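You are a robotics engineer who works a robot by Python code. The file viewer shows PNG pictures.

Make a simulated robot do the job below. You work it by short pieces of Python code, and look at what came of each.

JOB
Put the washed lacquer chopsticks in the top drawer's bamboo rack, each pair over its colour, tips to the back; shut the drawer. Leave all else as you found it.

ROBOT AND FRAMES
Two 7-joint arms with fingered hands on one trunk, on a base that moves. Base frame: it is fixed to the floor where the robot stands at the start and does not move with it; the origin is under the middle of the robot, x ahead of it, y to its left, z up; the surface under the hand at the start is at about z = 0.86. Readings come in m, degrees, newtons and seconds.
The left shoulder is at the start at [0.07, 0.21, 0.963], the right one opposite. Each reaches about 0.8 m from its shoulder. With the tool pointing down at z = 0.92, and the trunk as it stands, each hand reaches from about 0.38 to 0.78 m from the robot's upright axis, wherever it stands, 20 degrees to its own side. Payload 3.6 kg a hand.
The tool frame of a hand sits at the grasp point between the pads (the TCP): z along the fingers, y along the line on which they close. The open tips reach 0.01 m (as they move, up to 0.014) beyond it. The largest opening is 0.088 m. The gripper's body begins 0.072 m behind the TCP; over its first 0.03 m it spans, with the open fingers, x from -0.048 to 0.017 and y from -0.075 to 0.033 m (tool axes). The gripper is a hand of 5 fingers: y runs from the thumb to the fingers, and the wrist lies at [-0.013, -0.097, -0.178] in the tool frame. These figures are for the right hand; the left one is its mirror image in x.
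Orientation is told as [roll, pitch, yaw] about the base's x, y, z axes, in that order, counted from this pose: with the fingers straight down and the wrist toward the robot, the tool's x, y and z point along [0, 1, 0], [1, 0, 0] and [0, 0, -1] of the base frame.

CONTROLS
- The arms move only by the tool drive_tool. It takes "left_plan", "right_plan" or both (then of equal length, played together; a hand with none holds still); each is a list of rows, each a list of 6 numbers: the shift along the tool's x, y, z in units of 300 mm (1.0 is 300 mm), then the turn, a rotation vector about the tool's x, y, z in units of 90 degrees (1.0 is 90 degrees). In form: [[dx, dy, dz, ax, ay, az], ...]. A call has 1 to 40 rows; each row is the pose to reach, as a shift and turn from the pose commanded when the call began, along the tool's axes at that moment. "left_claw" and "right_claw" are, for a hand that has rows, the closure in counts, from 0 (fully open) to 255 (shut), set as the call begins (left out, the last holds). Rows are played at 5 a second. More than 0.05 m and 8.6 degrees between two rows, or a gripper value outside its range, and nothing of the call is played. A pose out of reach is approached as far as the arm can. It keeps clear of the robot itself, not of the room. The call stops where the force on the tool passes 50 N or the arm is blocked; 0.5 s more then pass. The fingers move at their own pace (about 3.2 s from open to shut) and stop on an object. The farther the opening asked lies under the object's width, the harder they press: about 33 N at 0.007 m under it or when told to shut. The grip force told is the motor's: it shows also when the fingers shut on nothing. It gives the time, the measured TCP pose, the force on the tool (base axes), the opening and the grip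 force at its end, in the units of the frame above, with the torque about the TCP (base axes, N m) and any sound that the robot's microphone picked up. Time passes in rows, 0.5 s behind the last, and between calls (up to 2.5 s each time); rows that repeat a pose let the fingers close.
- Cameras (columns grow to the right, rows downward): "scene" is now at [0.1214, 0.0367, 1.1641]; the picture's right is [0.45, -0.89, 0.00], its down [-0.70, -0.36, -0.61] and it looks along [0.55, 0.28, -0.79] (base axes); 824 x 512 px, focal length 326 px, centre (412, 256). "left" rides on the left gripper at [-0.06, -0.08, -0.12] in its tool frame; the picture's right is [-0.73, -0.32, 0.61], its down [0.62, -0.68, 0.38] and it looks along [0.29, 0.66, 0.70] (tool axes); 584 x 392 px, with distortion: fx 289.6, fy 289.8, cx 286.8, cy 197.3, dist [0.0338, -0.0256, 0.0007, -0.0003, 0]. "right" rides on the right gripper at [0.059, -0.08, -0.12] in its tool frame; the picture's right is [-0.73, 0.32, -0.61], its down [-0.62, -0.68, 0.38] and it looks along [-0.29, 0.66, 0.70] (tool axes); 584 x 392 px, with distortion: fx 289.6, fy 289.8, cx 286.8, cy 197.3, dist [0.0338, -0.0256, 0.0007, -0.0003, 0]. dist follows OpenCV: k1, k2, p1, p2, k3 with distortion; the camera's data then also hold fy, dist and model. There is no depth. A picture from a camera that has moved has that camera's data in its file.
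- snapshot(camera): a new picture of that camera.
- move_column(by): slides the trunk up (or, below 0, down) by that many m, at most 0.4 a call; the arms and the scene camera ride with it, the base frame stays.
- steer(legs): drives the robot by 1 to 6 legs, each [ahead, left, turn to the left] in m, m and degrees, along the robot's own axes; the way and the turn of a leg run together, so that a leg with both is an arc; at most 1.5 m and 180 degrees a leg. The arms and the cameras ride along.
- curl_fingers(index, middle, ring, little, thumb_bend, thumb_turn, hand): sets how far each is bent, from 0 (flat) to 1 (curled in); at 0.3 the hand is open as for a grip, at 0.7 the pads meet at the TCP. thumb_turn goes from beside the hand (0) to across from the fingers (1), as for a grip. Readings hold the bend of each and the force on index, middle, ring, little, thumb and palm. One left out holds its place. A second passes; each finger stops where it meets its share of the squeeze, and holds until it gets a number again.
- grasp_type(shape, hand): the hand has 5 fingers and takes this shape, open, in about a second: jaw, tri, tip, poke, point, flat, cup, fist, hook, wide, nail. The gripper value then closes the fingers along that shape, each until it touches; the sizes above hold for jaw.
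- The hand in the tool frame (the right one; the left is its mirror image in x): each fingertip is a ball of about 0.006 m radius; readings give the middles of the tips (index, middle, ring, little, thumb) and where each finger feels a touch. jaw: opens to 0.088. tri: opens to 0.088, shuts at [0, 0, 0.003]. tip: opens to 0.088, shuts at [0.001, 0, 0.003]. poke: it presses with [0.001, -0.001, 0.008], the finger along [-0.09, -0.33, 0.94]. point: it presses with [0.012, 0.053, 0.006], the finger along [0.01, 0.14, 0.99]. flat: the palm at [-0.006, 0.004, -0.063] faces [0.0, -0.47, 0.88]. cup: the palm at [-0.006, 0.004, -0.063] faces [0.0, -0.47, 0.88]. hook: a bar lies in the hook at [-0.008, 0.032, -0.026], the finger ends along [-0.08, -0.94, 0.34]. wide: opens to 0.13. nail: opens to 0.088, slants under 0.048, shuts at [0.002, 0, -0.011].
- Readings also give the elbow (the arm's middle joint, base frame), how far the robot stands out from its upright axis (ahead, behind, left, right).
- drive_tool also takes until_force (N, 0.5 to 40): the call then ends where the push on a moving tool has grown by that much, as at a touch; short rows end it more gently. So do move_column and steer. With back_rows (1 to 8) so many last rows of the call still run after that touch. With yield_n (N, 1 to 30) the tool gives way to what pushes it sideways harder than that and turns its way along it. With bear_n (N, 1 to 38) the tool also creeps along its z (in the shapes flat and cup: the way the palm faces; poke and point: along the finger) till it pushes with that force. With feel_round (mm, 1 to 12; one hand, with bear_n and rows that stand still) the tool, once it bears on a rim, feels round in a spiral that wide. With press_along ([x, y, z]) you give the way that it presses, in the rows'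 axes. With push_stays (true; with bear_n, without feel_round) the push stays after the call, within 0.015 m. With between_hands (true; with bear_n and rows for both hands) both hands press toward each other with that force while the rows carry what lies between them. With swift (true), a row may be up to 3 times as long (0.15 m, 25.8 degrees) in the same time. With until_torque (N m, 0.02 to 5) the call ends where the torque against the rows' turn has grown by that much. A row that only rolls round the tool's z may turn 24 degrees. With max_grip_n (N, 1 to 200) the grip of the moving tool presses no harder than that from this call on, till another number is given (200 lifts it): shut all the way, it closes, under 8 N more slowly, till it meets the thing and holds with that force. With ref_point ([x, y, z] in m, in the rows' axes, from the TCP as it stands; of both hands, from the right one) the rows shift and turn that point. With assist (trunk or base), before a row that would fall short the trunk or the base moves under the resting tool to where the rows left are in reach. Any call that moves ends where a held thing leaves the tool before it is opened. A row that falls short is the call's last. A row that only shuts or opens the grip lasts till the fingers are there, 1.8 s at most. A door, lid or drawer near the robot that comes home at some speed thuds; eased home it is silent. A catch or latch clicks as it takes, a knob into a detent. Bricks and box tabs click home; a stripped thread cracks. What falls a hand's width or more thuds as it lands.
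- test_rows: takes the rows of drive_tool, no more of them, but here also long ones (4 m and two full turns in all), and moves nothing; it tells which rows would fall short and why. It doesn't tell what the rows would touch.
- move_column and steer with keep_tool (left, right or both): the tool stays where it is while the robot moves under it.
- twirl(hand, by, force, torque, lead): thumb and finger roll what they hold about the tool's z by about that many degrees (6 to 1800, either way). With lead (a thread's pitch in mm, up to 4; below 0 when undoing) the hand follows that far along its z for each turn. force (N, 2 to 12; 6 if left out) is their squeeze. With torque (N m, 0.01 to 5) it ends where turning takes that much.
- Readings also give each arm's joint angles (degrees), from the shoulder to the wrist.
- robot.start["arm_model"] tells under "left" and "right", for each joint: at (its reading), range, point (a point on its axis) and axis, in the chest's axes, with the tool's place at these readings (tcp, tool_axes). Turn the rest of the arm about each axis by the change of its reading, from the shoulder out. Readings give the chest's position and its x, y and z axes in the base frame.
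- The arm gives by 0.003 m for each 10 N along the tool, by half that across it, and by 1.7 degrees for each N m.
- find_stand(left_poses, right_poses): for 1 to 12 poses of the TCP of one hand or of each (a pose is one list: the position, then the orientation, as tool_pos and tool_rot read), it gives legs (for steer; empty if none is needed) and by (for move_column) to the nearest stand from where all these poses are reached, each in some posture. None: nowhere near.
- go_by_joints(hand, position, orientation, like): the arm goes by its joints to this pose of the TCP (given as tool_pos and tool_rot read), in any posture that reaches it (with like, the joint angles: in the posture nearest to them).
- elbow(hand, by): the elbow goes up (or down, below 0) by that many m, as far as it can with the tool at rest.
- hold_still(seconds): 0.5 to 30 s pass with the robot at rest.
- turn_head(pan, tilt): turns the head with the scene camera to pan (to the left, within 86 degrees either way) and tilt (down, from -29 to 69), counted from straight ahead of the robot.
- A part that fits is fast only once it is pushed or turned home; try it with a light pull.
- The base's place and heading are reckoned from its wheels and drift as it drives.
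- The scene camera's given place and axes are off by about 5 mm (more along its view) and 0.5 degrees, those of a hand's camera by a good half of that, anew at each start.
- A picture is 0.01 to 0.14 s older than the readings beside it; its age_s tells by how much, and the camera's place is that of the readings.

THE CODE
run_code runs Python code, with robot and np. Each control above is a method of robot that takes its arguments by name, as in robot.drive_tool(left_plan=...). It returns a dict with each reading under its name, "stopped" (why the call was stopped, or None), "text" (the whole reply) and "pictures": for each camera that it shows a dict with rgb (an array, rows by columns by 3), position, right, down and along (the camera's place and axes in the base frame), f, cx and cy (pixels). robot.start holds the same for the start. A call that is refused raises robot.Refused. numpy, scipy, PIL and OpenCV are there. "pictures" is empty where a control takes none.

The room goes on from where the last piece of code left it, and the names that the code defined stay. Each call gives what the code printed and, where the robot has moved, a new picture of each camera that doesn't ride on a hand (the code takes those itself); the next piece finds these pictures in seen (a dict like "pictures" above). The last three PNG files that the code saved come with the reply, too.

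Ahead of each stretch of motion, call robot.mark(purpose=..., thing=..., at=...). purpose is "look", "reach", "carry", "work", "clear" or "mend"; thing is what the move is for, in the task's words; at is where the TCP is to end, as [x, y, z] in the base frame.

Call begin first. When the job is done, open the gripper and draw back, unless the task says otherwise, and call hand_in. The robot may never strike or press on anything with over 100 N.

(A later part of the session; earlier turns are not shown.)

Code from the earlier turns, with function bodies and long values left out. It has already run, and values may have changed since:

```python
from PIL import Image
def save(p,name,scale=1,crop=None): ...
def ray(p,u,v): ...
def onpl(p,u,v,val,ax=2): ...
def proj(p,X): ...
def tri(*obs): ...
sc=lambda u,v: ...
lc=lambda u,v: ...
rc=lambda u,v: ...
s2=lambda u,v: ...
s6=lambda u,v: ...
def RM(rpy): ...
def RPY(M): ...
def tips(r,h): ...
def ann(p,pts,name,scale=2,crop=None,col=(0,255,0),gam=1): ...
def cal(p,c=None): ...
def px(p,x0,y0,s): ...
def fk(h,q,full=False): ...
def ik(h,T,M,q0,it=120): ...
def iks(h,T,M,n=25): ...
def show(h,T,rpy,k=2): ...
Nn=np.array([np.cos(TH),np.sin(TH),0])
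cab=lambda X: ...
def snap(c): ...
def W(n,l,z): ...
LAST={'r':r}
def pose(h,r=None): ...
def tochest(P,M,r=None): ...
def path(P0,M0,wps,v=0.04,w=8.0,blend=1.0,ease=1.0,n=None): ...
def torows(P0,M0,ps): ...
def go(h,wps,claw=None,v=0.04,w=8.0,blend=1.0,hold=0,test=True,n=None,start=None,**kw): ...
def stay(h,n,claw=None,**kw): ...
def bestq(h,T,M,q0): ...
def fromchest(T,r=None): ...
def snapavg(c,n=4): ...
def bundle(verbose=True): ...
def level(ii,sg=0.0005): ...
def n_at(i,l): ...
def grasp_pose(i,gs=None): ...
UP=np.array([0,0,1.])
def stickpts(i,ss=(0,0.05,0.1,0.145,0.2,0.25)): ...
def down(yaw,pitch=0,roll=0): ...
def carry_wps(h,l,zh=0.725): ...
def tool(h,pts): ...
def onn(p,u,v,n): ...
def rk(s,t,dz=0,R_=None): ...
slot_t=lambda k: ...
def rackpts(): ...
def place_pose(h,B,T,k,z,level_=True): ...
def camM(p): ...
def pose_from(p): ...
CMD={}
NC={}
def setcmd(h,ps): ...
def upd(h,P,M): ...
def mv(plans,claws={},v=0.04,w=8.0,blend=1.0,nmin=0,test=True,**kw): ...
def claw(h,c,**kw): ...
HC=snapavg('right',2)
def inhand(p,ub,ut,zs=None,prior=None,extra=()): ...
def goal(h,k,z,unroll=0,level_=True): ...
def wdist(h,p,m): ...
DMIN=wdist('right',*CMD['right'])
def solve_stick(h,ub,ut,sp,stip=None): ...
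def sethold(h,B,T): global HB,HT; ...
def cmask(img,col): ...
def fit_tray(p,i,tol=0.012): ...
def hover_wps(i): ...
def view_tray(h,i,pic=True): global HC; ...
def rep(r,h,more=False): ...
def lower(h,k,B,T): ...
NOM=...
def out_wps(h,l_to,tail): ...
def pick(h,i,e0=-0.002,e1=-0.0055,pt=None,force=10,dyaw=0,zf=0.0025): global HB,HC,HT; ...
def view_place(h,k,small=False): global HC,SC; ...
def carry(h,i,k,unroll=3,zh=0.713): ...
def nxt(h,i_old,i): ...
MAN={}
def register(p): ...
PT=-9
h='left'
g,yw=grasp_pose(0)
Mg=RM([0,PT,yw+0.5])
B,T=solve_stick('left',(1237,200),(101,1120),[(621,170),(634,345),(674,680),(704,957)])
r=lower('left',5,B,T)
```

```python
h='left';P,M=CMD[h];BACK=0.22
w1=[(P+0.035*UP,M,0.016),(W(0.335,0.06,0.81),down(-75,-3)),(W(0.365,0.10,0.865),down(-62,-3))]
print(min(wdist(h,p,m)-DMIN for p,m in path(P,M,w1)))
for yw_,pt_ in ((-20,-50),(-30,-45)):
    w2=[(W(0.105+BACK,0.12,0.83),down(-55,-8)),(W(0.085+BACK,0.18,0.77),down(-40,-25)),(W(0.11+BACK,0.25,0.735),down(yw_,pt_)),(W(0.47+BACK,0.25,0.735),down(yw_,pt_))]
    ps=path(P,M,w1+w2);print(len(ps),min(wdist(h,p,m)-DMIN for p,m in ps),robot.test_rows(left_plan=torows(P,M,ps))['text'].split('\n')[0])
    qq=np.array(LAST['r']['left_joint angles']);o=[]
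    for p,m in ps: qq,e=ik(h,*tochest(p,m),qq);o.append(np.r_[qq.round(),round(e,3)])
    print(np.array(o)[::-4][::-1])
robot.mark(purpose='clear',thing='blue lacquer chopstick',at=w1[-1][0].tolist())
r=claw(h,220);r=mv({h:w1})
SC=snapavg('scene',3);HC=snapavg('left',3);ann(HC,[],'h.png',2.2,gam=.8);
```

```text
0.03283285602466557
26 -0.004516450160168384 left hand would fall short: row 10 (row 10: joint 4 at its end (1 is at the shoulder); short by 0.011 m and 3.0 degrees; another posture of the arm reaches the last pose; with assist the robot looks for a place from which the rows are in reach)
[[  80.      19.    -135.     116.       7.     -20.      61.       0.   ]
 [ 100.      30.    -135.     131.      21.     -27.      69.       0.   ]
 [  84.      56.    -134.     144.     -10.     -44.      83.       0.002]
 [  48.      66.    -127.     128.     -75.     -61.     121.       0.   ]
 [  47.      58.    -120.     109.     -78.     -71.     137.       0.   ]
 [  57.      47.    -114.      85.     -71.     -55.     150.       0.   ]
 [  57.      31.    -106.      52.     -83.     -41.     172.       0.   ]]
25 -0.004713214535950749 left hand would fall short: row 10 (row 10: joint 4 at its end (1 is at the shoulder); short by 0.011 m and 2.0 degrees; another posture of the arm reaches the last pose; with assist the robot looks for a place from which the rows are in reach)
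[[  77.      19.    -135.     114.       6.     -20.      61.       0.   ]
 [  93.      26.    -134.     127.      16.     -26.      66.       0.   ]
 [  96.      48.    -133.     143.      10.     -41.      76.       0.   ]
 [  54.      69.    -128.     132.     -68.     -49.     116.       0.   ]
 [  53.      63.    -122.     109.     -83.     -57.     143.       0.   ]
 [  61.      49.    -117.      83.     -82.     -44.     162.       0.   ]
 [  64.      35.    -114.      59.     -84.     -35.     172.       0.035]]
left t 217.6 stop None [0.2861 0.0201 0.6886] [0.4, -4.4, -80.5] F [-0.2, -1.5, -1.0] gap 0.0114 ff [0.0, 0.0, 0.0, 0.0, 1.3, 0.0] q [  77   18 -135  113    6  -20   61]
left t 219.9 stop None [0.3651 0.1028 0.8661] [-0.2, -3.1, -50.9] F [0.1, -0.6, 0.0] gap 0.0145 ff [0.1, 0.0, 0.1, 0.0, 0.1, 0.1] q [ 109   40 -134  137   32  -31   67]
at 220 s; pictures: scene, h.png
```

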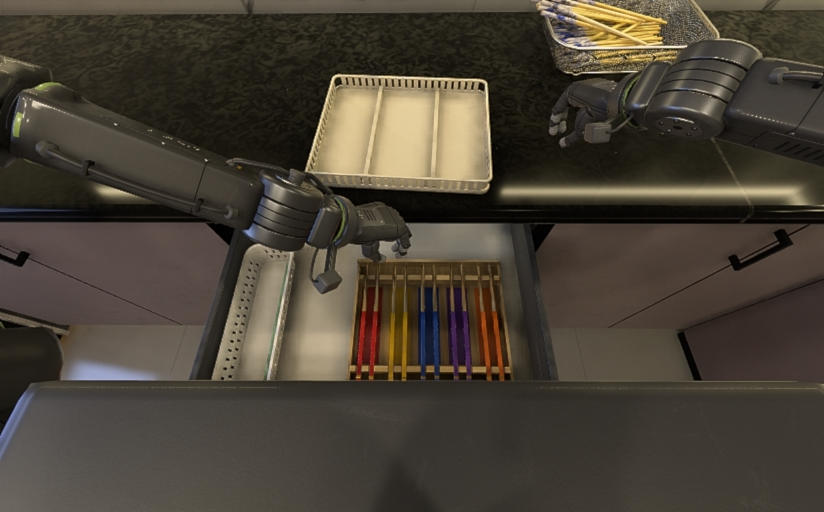

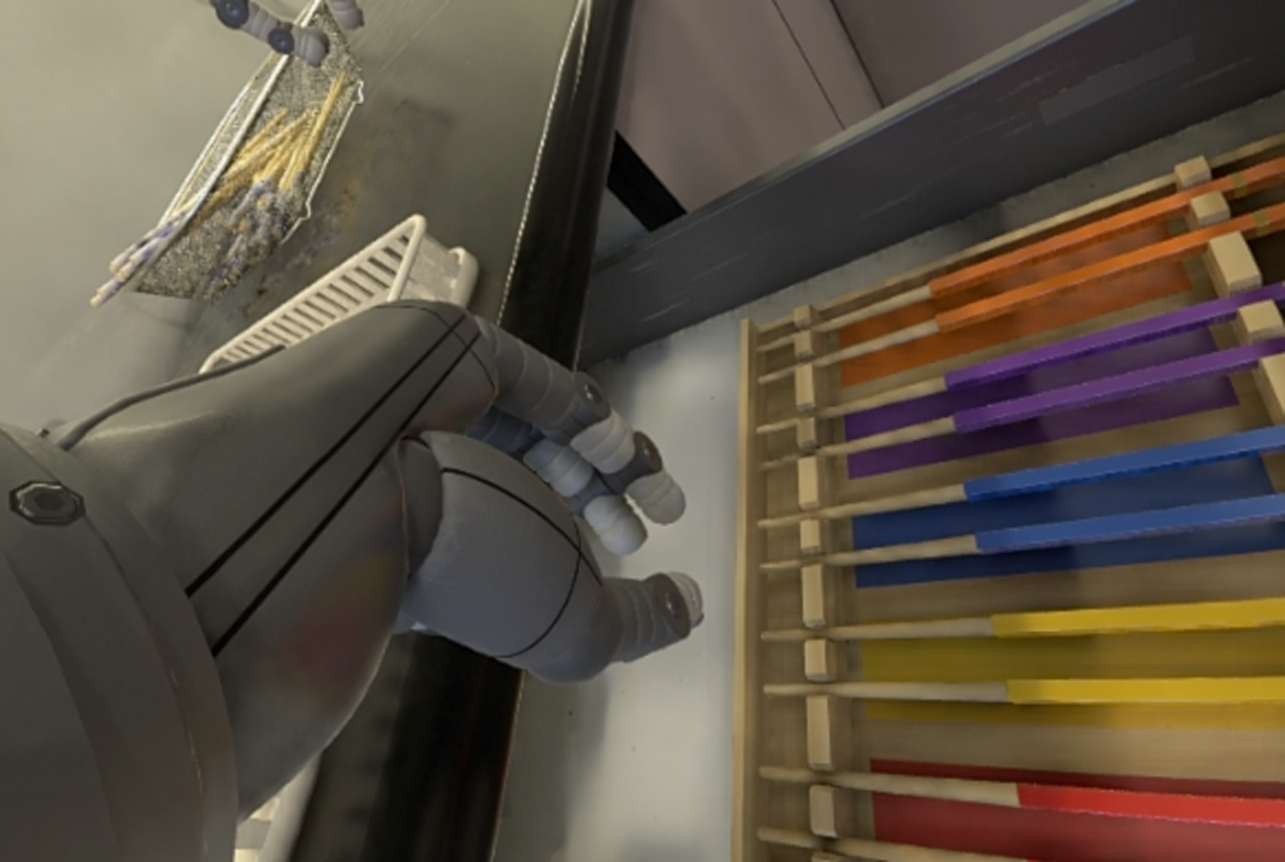

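```python
ann(SC,[],'s.png',6,(340,250,520,385),gam=.75)
robot.mark(purpose='reach',thing='top drawer front',at=W(0.12,0.25,0.72).tolist())
r=rep(robot.steer(legs=[[-0.24,0,0]]),'left');print(cab(r['chest position']),r['robot x, y, heading'])
SC=snapavg('scene',2);HC=snapavg('left',2);RC=snapavg('right',2)
setcmd('left',[pose_from(HC),pose('left')]);setcmd('right',[pose_from(RC),pose('right')])
dp=[W(n-0.323,l,z) for n in (0.441,0.472) for l in (0.054,0.206) for z in (0.745,)]+[W(0.149,l,0.812) for l in (-0.2,0,0.2,0.46)]
ann(cal(HC),dp,'h.png',1.8,gam=.7);ann(cal(RC),dp,'r.png',2,gam=.8)
h='left';P,M=CMD[h]
for yw_,pt_ in ((-10,-35),(-5,-45),(-10,-55)):
    w2=[(W(0.095,0.11,0.83),down(-55,-4)),(W(0.085,0.16,0.76),down(-38,-15)),(W(0.11,0.25,0.72),down(yw_,pt_)),(W(0.465,0.25,0.72),down(yw_,pt_))]
    ps=path(P,M,w2);print(len(ps),min(wdist(h,p,m)-DMIN for p,m in ps),robot.test_rows(left_plan=torows(P,M,ps))['text'].split('\n')[0])
    qq=np.array(LAST['r']['left_joint angles']);o=[]
    for p,m in ps: qq,e=ik(h,*tochest(p,m),qq);o.append(np.r_[qq.round(),round(e,3)])
    print(np.array(o)[::-5][::-1])
```

```text
left t 222.1 stop None [0.1243 0.1026 0.8672] [0.0, -3.1, -50.4] F [-0.3, -0.1, 0.3] gap 0.0145 ff [0.1, 0.0, 0.1, 0.0, 0.0, 0.0] q [ 109   40 -134  137   32  -31   68]
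[-0.2302  0.0605  1.1364] [-0.2386, 0.0159, 11.5]
19 0.010221622203115677 every row is in reach
[[  73.   54. -128.  140.  -13.  -51.   85.    0.]
 [  44.   59. -121.  123.  -57.  -74.  120.    0.]
 [  57.   48. -112.   97.  -42.  -53.  126.    0.]
 [  61.   28. -106.   55.  -46.  -28.  141.    0.]]
21 0.01012537021283405 every row is in reach
[[ 106.   41. -133.  138.   29.  -34.   69.    0.]
 [  58.   59. -125.  135.  -38.  -57.   99.    0.]
 [  30.   56. -108.  115.  -68.  -81.  122.    0.]
 [  45.   45. -100.   92.  -54.  -60.  128.    0.]
 [  53.   26.  -97.   51.  -57.  -39.  144.    0.]]
21 0.010178940404820092 every row is in reach
[[ 105.   41. -132.  138.   29.  -34.   69.    0.]
 [  57.   60. -125.  134.  -42.  -56.  100.    0.]
 [  25.   55. -105.  108.  -83.  -81.  129.    0.]
 [  40.   44.  -97.   85.  -72.  -62.  140.    0.]
 [  50.   21.  -99.   38.  -80.  -46.  167.    0.]]
at 222 s; pictures: scene, s.png, h.png, r.png
```

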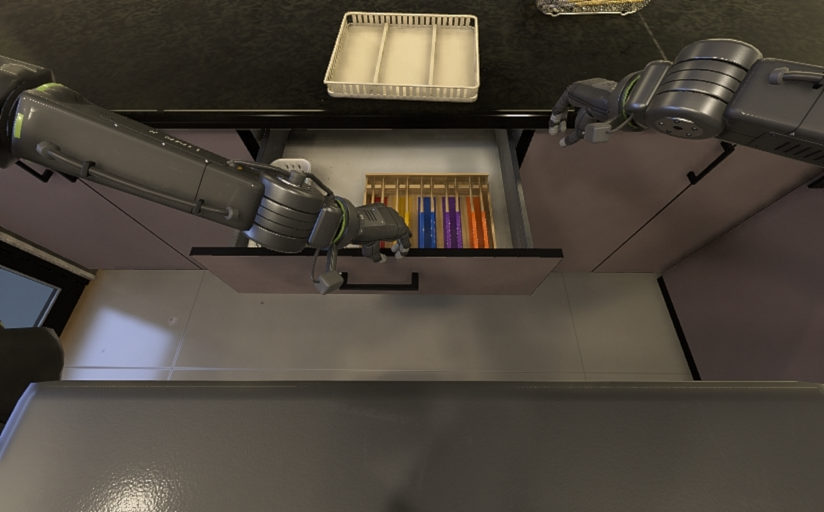

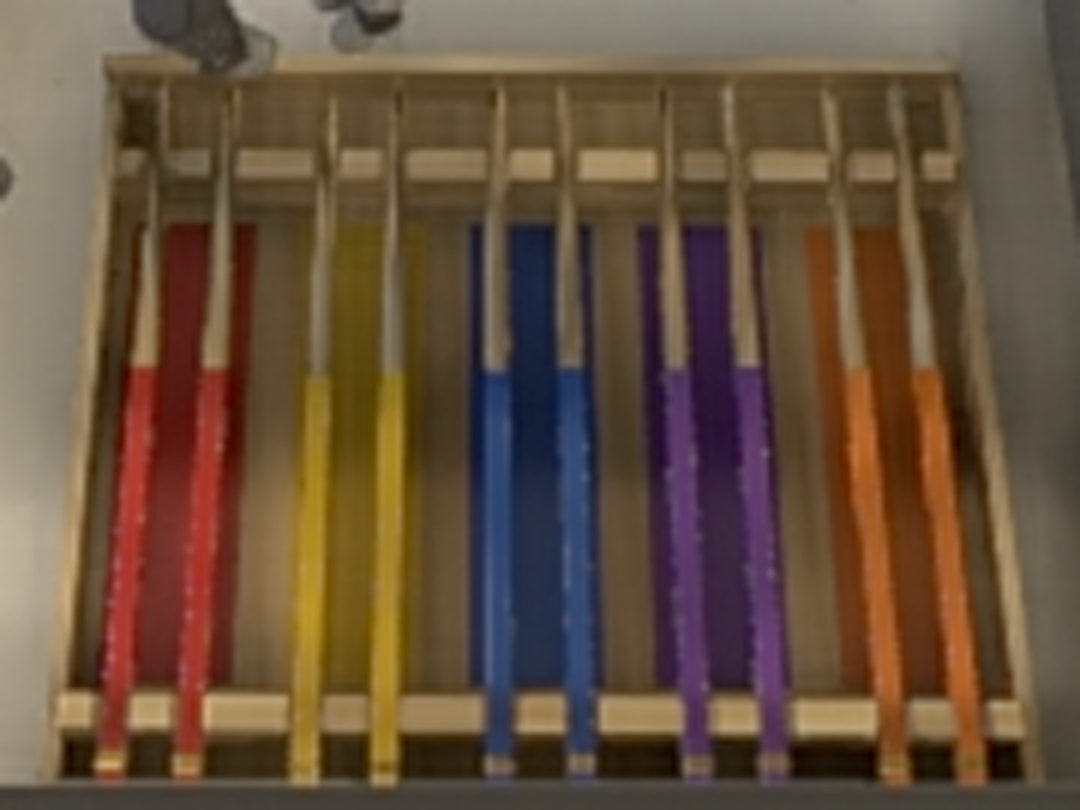

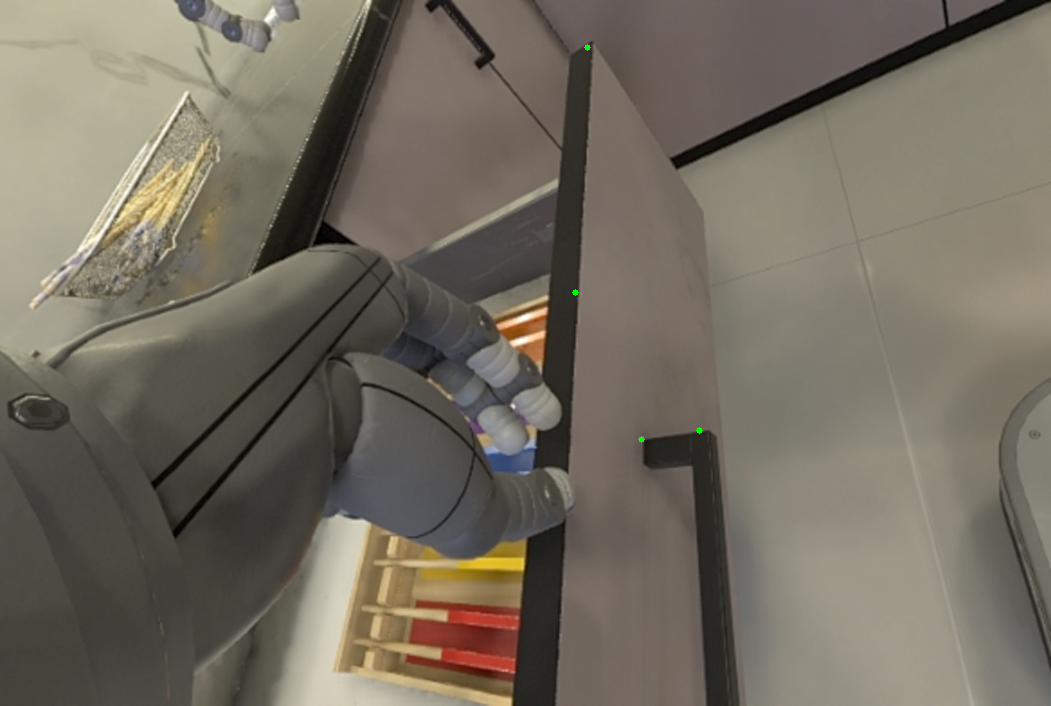

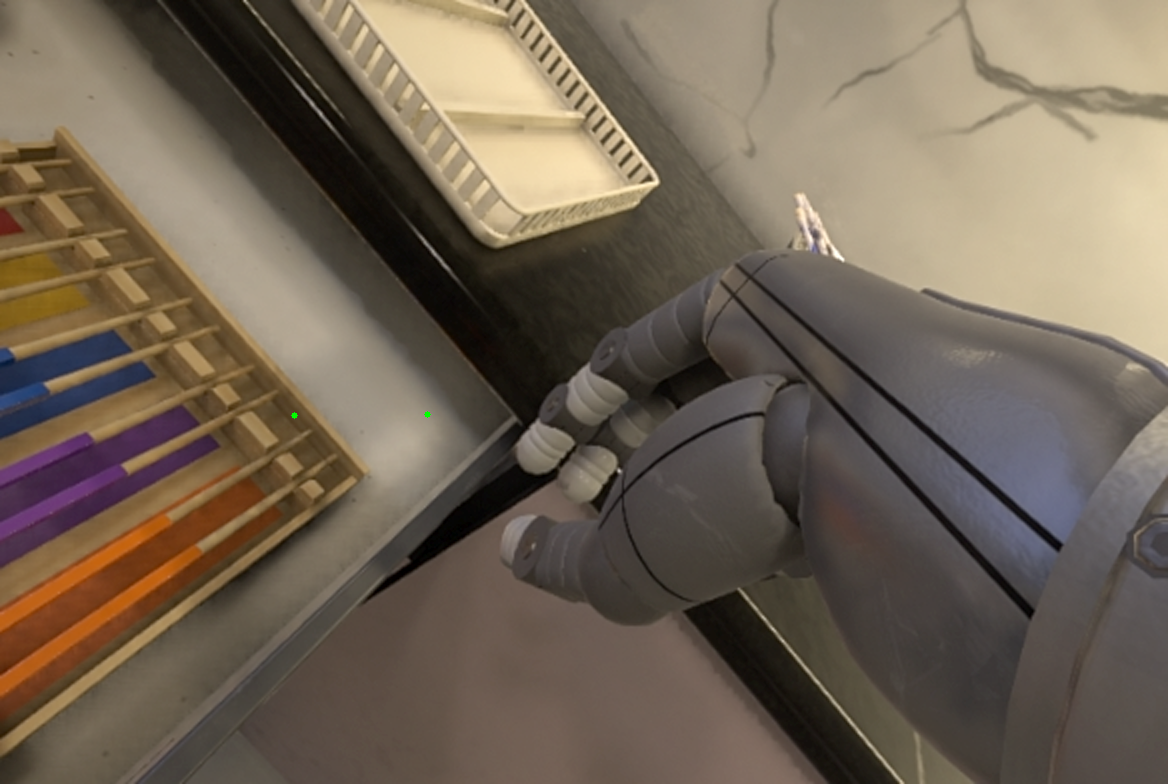

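```python
h='left';P,M=CMD[h];Mp=down(-8,-35)
w2=[(W(0.088,0.10,0.825),down(-55,-2)),(W(0.072,0.11,0.76),down(-36,-14)),(W(0.075,0.13,0.723),Mp),(W(0.105,0.13,0.723),Mp,0.008),(W(0.39,0.13,0.723),Mp,0.018)]
ps=path(P,M,w2+[(W(0.435,0.13,0.723),Mp)]);t=robot.test_rows(left_plan=torows(P,M,ps))['text'].split('\n')[0];mg=min(wdist(h,p,m)-DMIN for p,m in ps);print(len(ps),mg,t)
qq=np.array(LAST['r']['left_joint angles']);o=[]
for p,m in ps: qq,e=ik(h,*tochest(p,m),qq);o.append(np.r_[qq.round(),round(e,3)])
print(np.array(o)[::-4][::-1])
assert 'every row' in t and mg>0.008 and np.array(o)[:,-1].max()<0.003
robot.mark(purpose='work',thing='top drawer',at=W(0.42,0.13,0.723).tolist())
r=mv({h:w2},blend=1.2)
HC=snap('left');RC=snap('right');ann(HC,[],'h.png',1.5,gam=.7);ann(RC,[],'r.png',1.5,gam=.7);
```

```text
32 0.011709529426126353 every row is in reach
[[  76.   43. -127.  141.   -3.  -59.   86.    0.]
 [  38.   43. -114.  130.  -44.  -81.   97.    0.]
 [  18.   41.  -95.  120.  -59.  -80.   99.    0.]
 [  23.   40.  -92.  117.  -52.  -75.   99.    0.]
 [  30.   38.  -88.  109.  -44.  -67.   99.    0.]
 [  36.   34.  -85.   98.  -38.  -59.  100.    0.]
 [  42.   29.  -83.   84.  -34.  -50.  101.    0.]
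 [  48.   20.  -82.   64.  -33.  -37.  104.    0.]]
left t 228.8 stop None [0.3908 0.1311 0.7233] [0.1, -34.9, 3.0] F [0.3, -0.6, 0.5] gap 0.0146 ff [0.0, 0.0, 0.0, 0.0, 0.0, 0.0] q [ 37  24 -71  77 -35 -41  93]
at 229 s; pictures: scene, h.png, r.png
```

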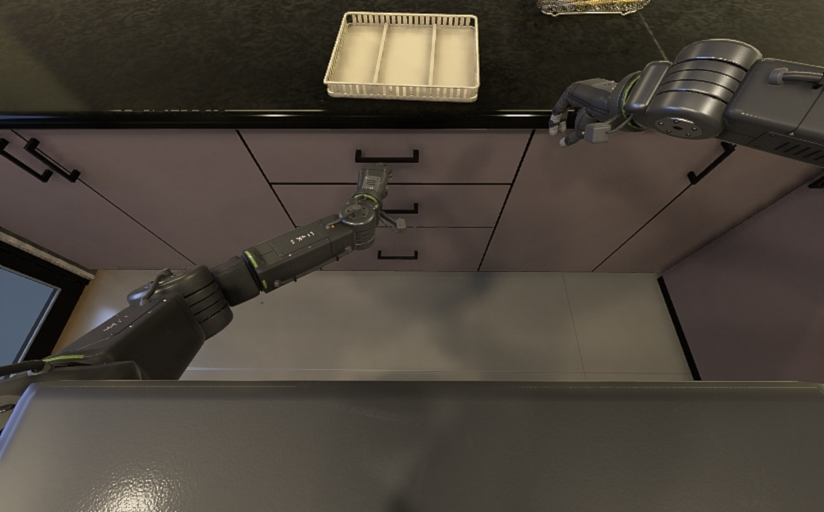

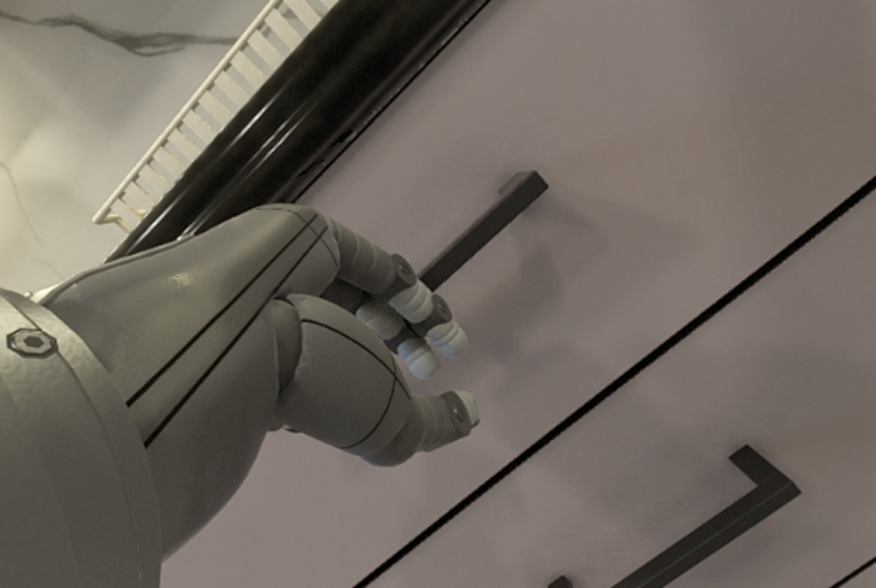

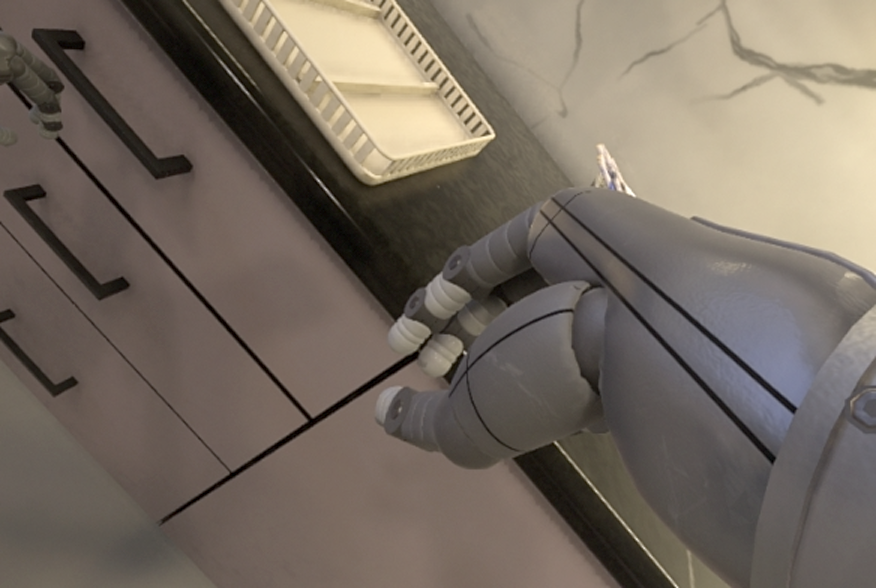

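```python
b=px(cal(HC),0,0,1.5);c=px(cal(RC),0,0,1.5)
print('top',cab(tri(b(549,187),c(157,179))[0]),'middle',cab(tri(b(801,492),c(100,300))[0]))
RC=snapavg('right',3);SC=snapavg('scene',3)
i1=ann(RC,[],None,4,(130,220,290,340),gam=.6);i2=ann(SC,[],None,4,(420,115,580,235),gam=.6);Image.fromarray(np.hstack([i1,i2])).save('h.png')
```

```text
top [0.4374 0.0529 0.7412] middle [0.4382 0.0538 0.5299]
at 229 s; pictures: h.png
```

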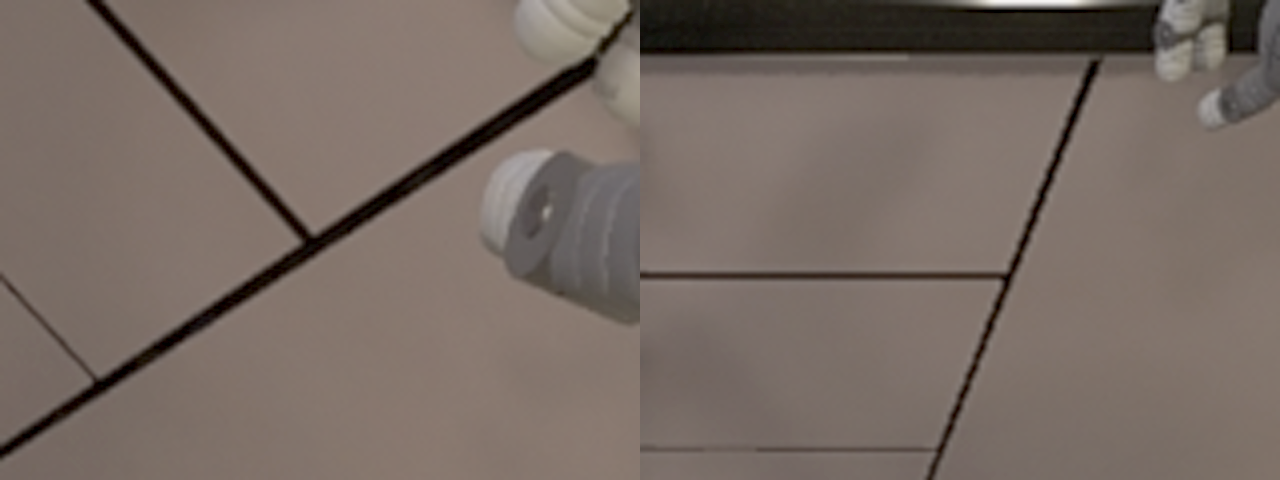

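```python
Pe=W(0.24,0.17,0.75)
robot.mark(purpose='clear',thing='top drawer',at=Pe.tolist())
r=mv({'left':[(Pe,CMD['left'][1])],'right':[CMD['right']]},{'left':0,'right':0},v=0.02,nmin=11,max_grip_n=200)
```

```text
left t 232.0 stop None [0.2386 0.1702 0.7505] [0.0, -35.0, 3.0] F [-0.2, 0.1, -0.1] gap 0.0809 ff [0.1, 0.1, 0.1, 0.0, 0.0, 0.0] q [ 23  44 -73 114 -40 -58  91]
right t 232.0 stop None [ 0.2907 -0.1674  0.9552] [0.0, -10.2, 26.2] F [0.1, 0.2, -0.3] gap 0.0831 ff [0.0, 0.0, 0.0, 0.0, 0.0, 0.0] q [ 101   69 -107  123   52  -49   55]
at 232 s; pictures: scene
```

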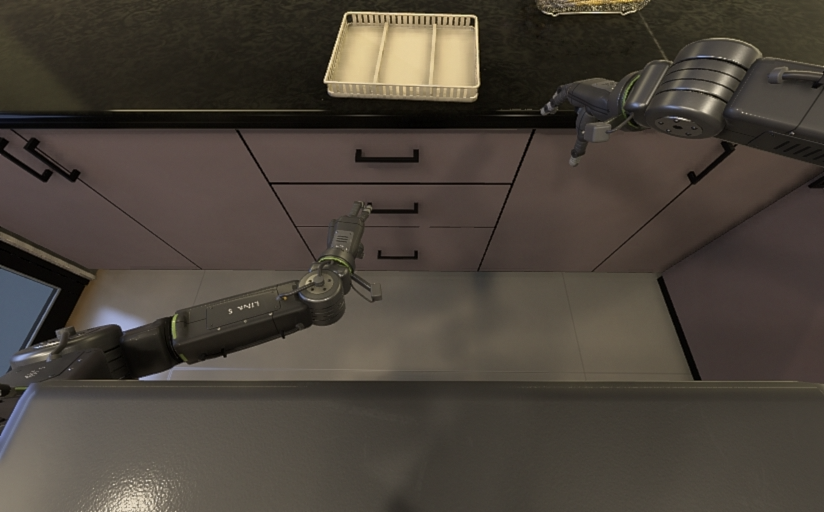

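Request:
hand_in()

```text
Handed in.
```

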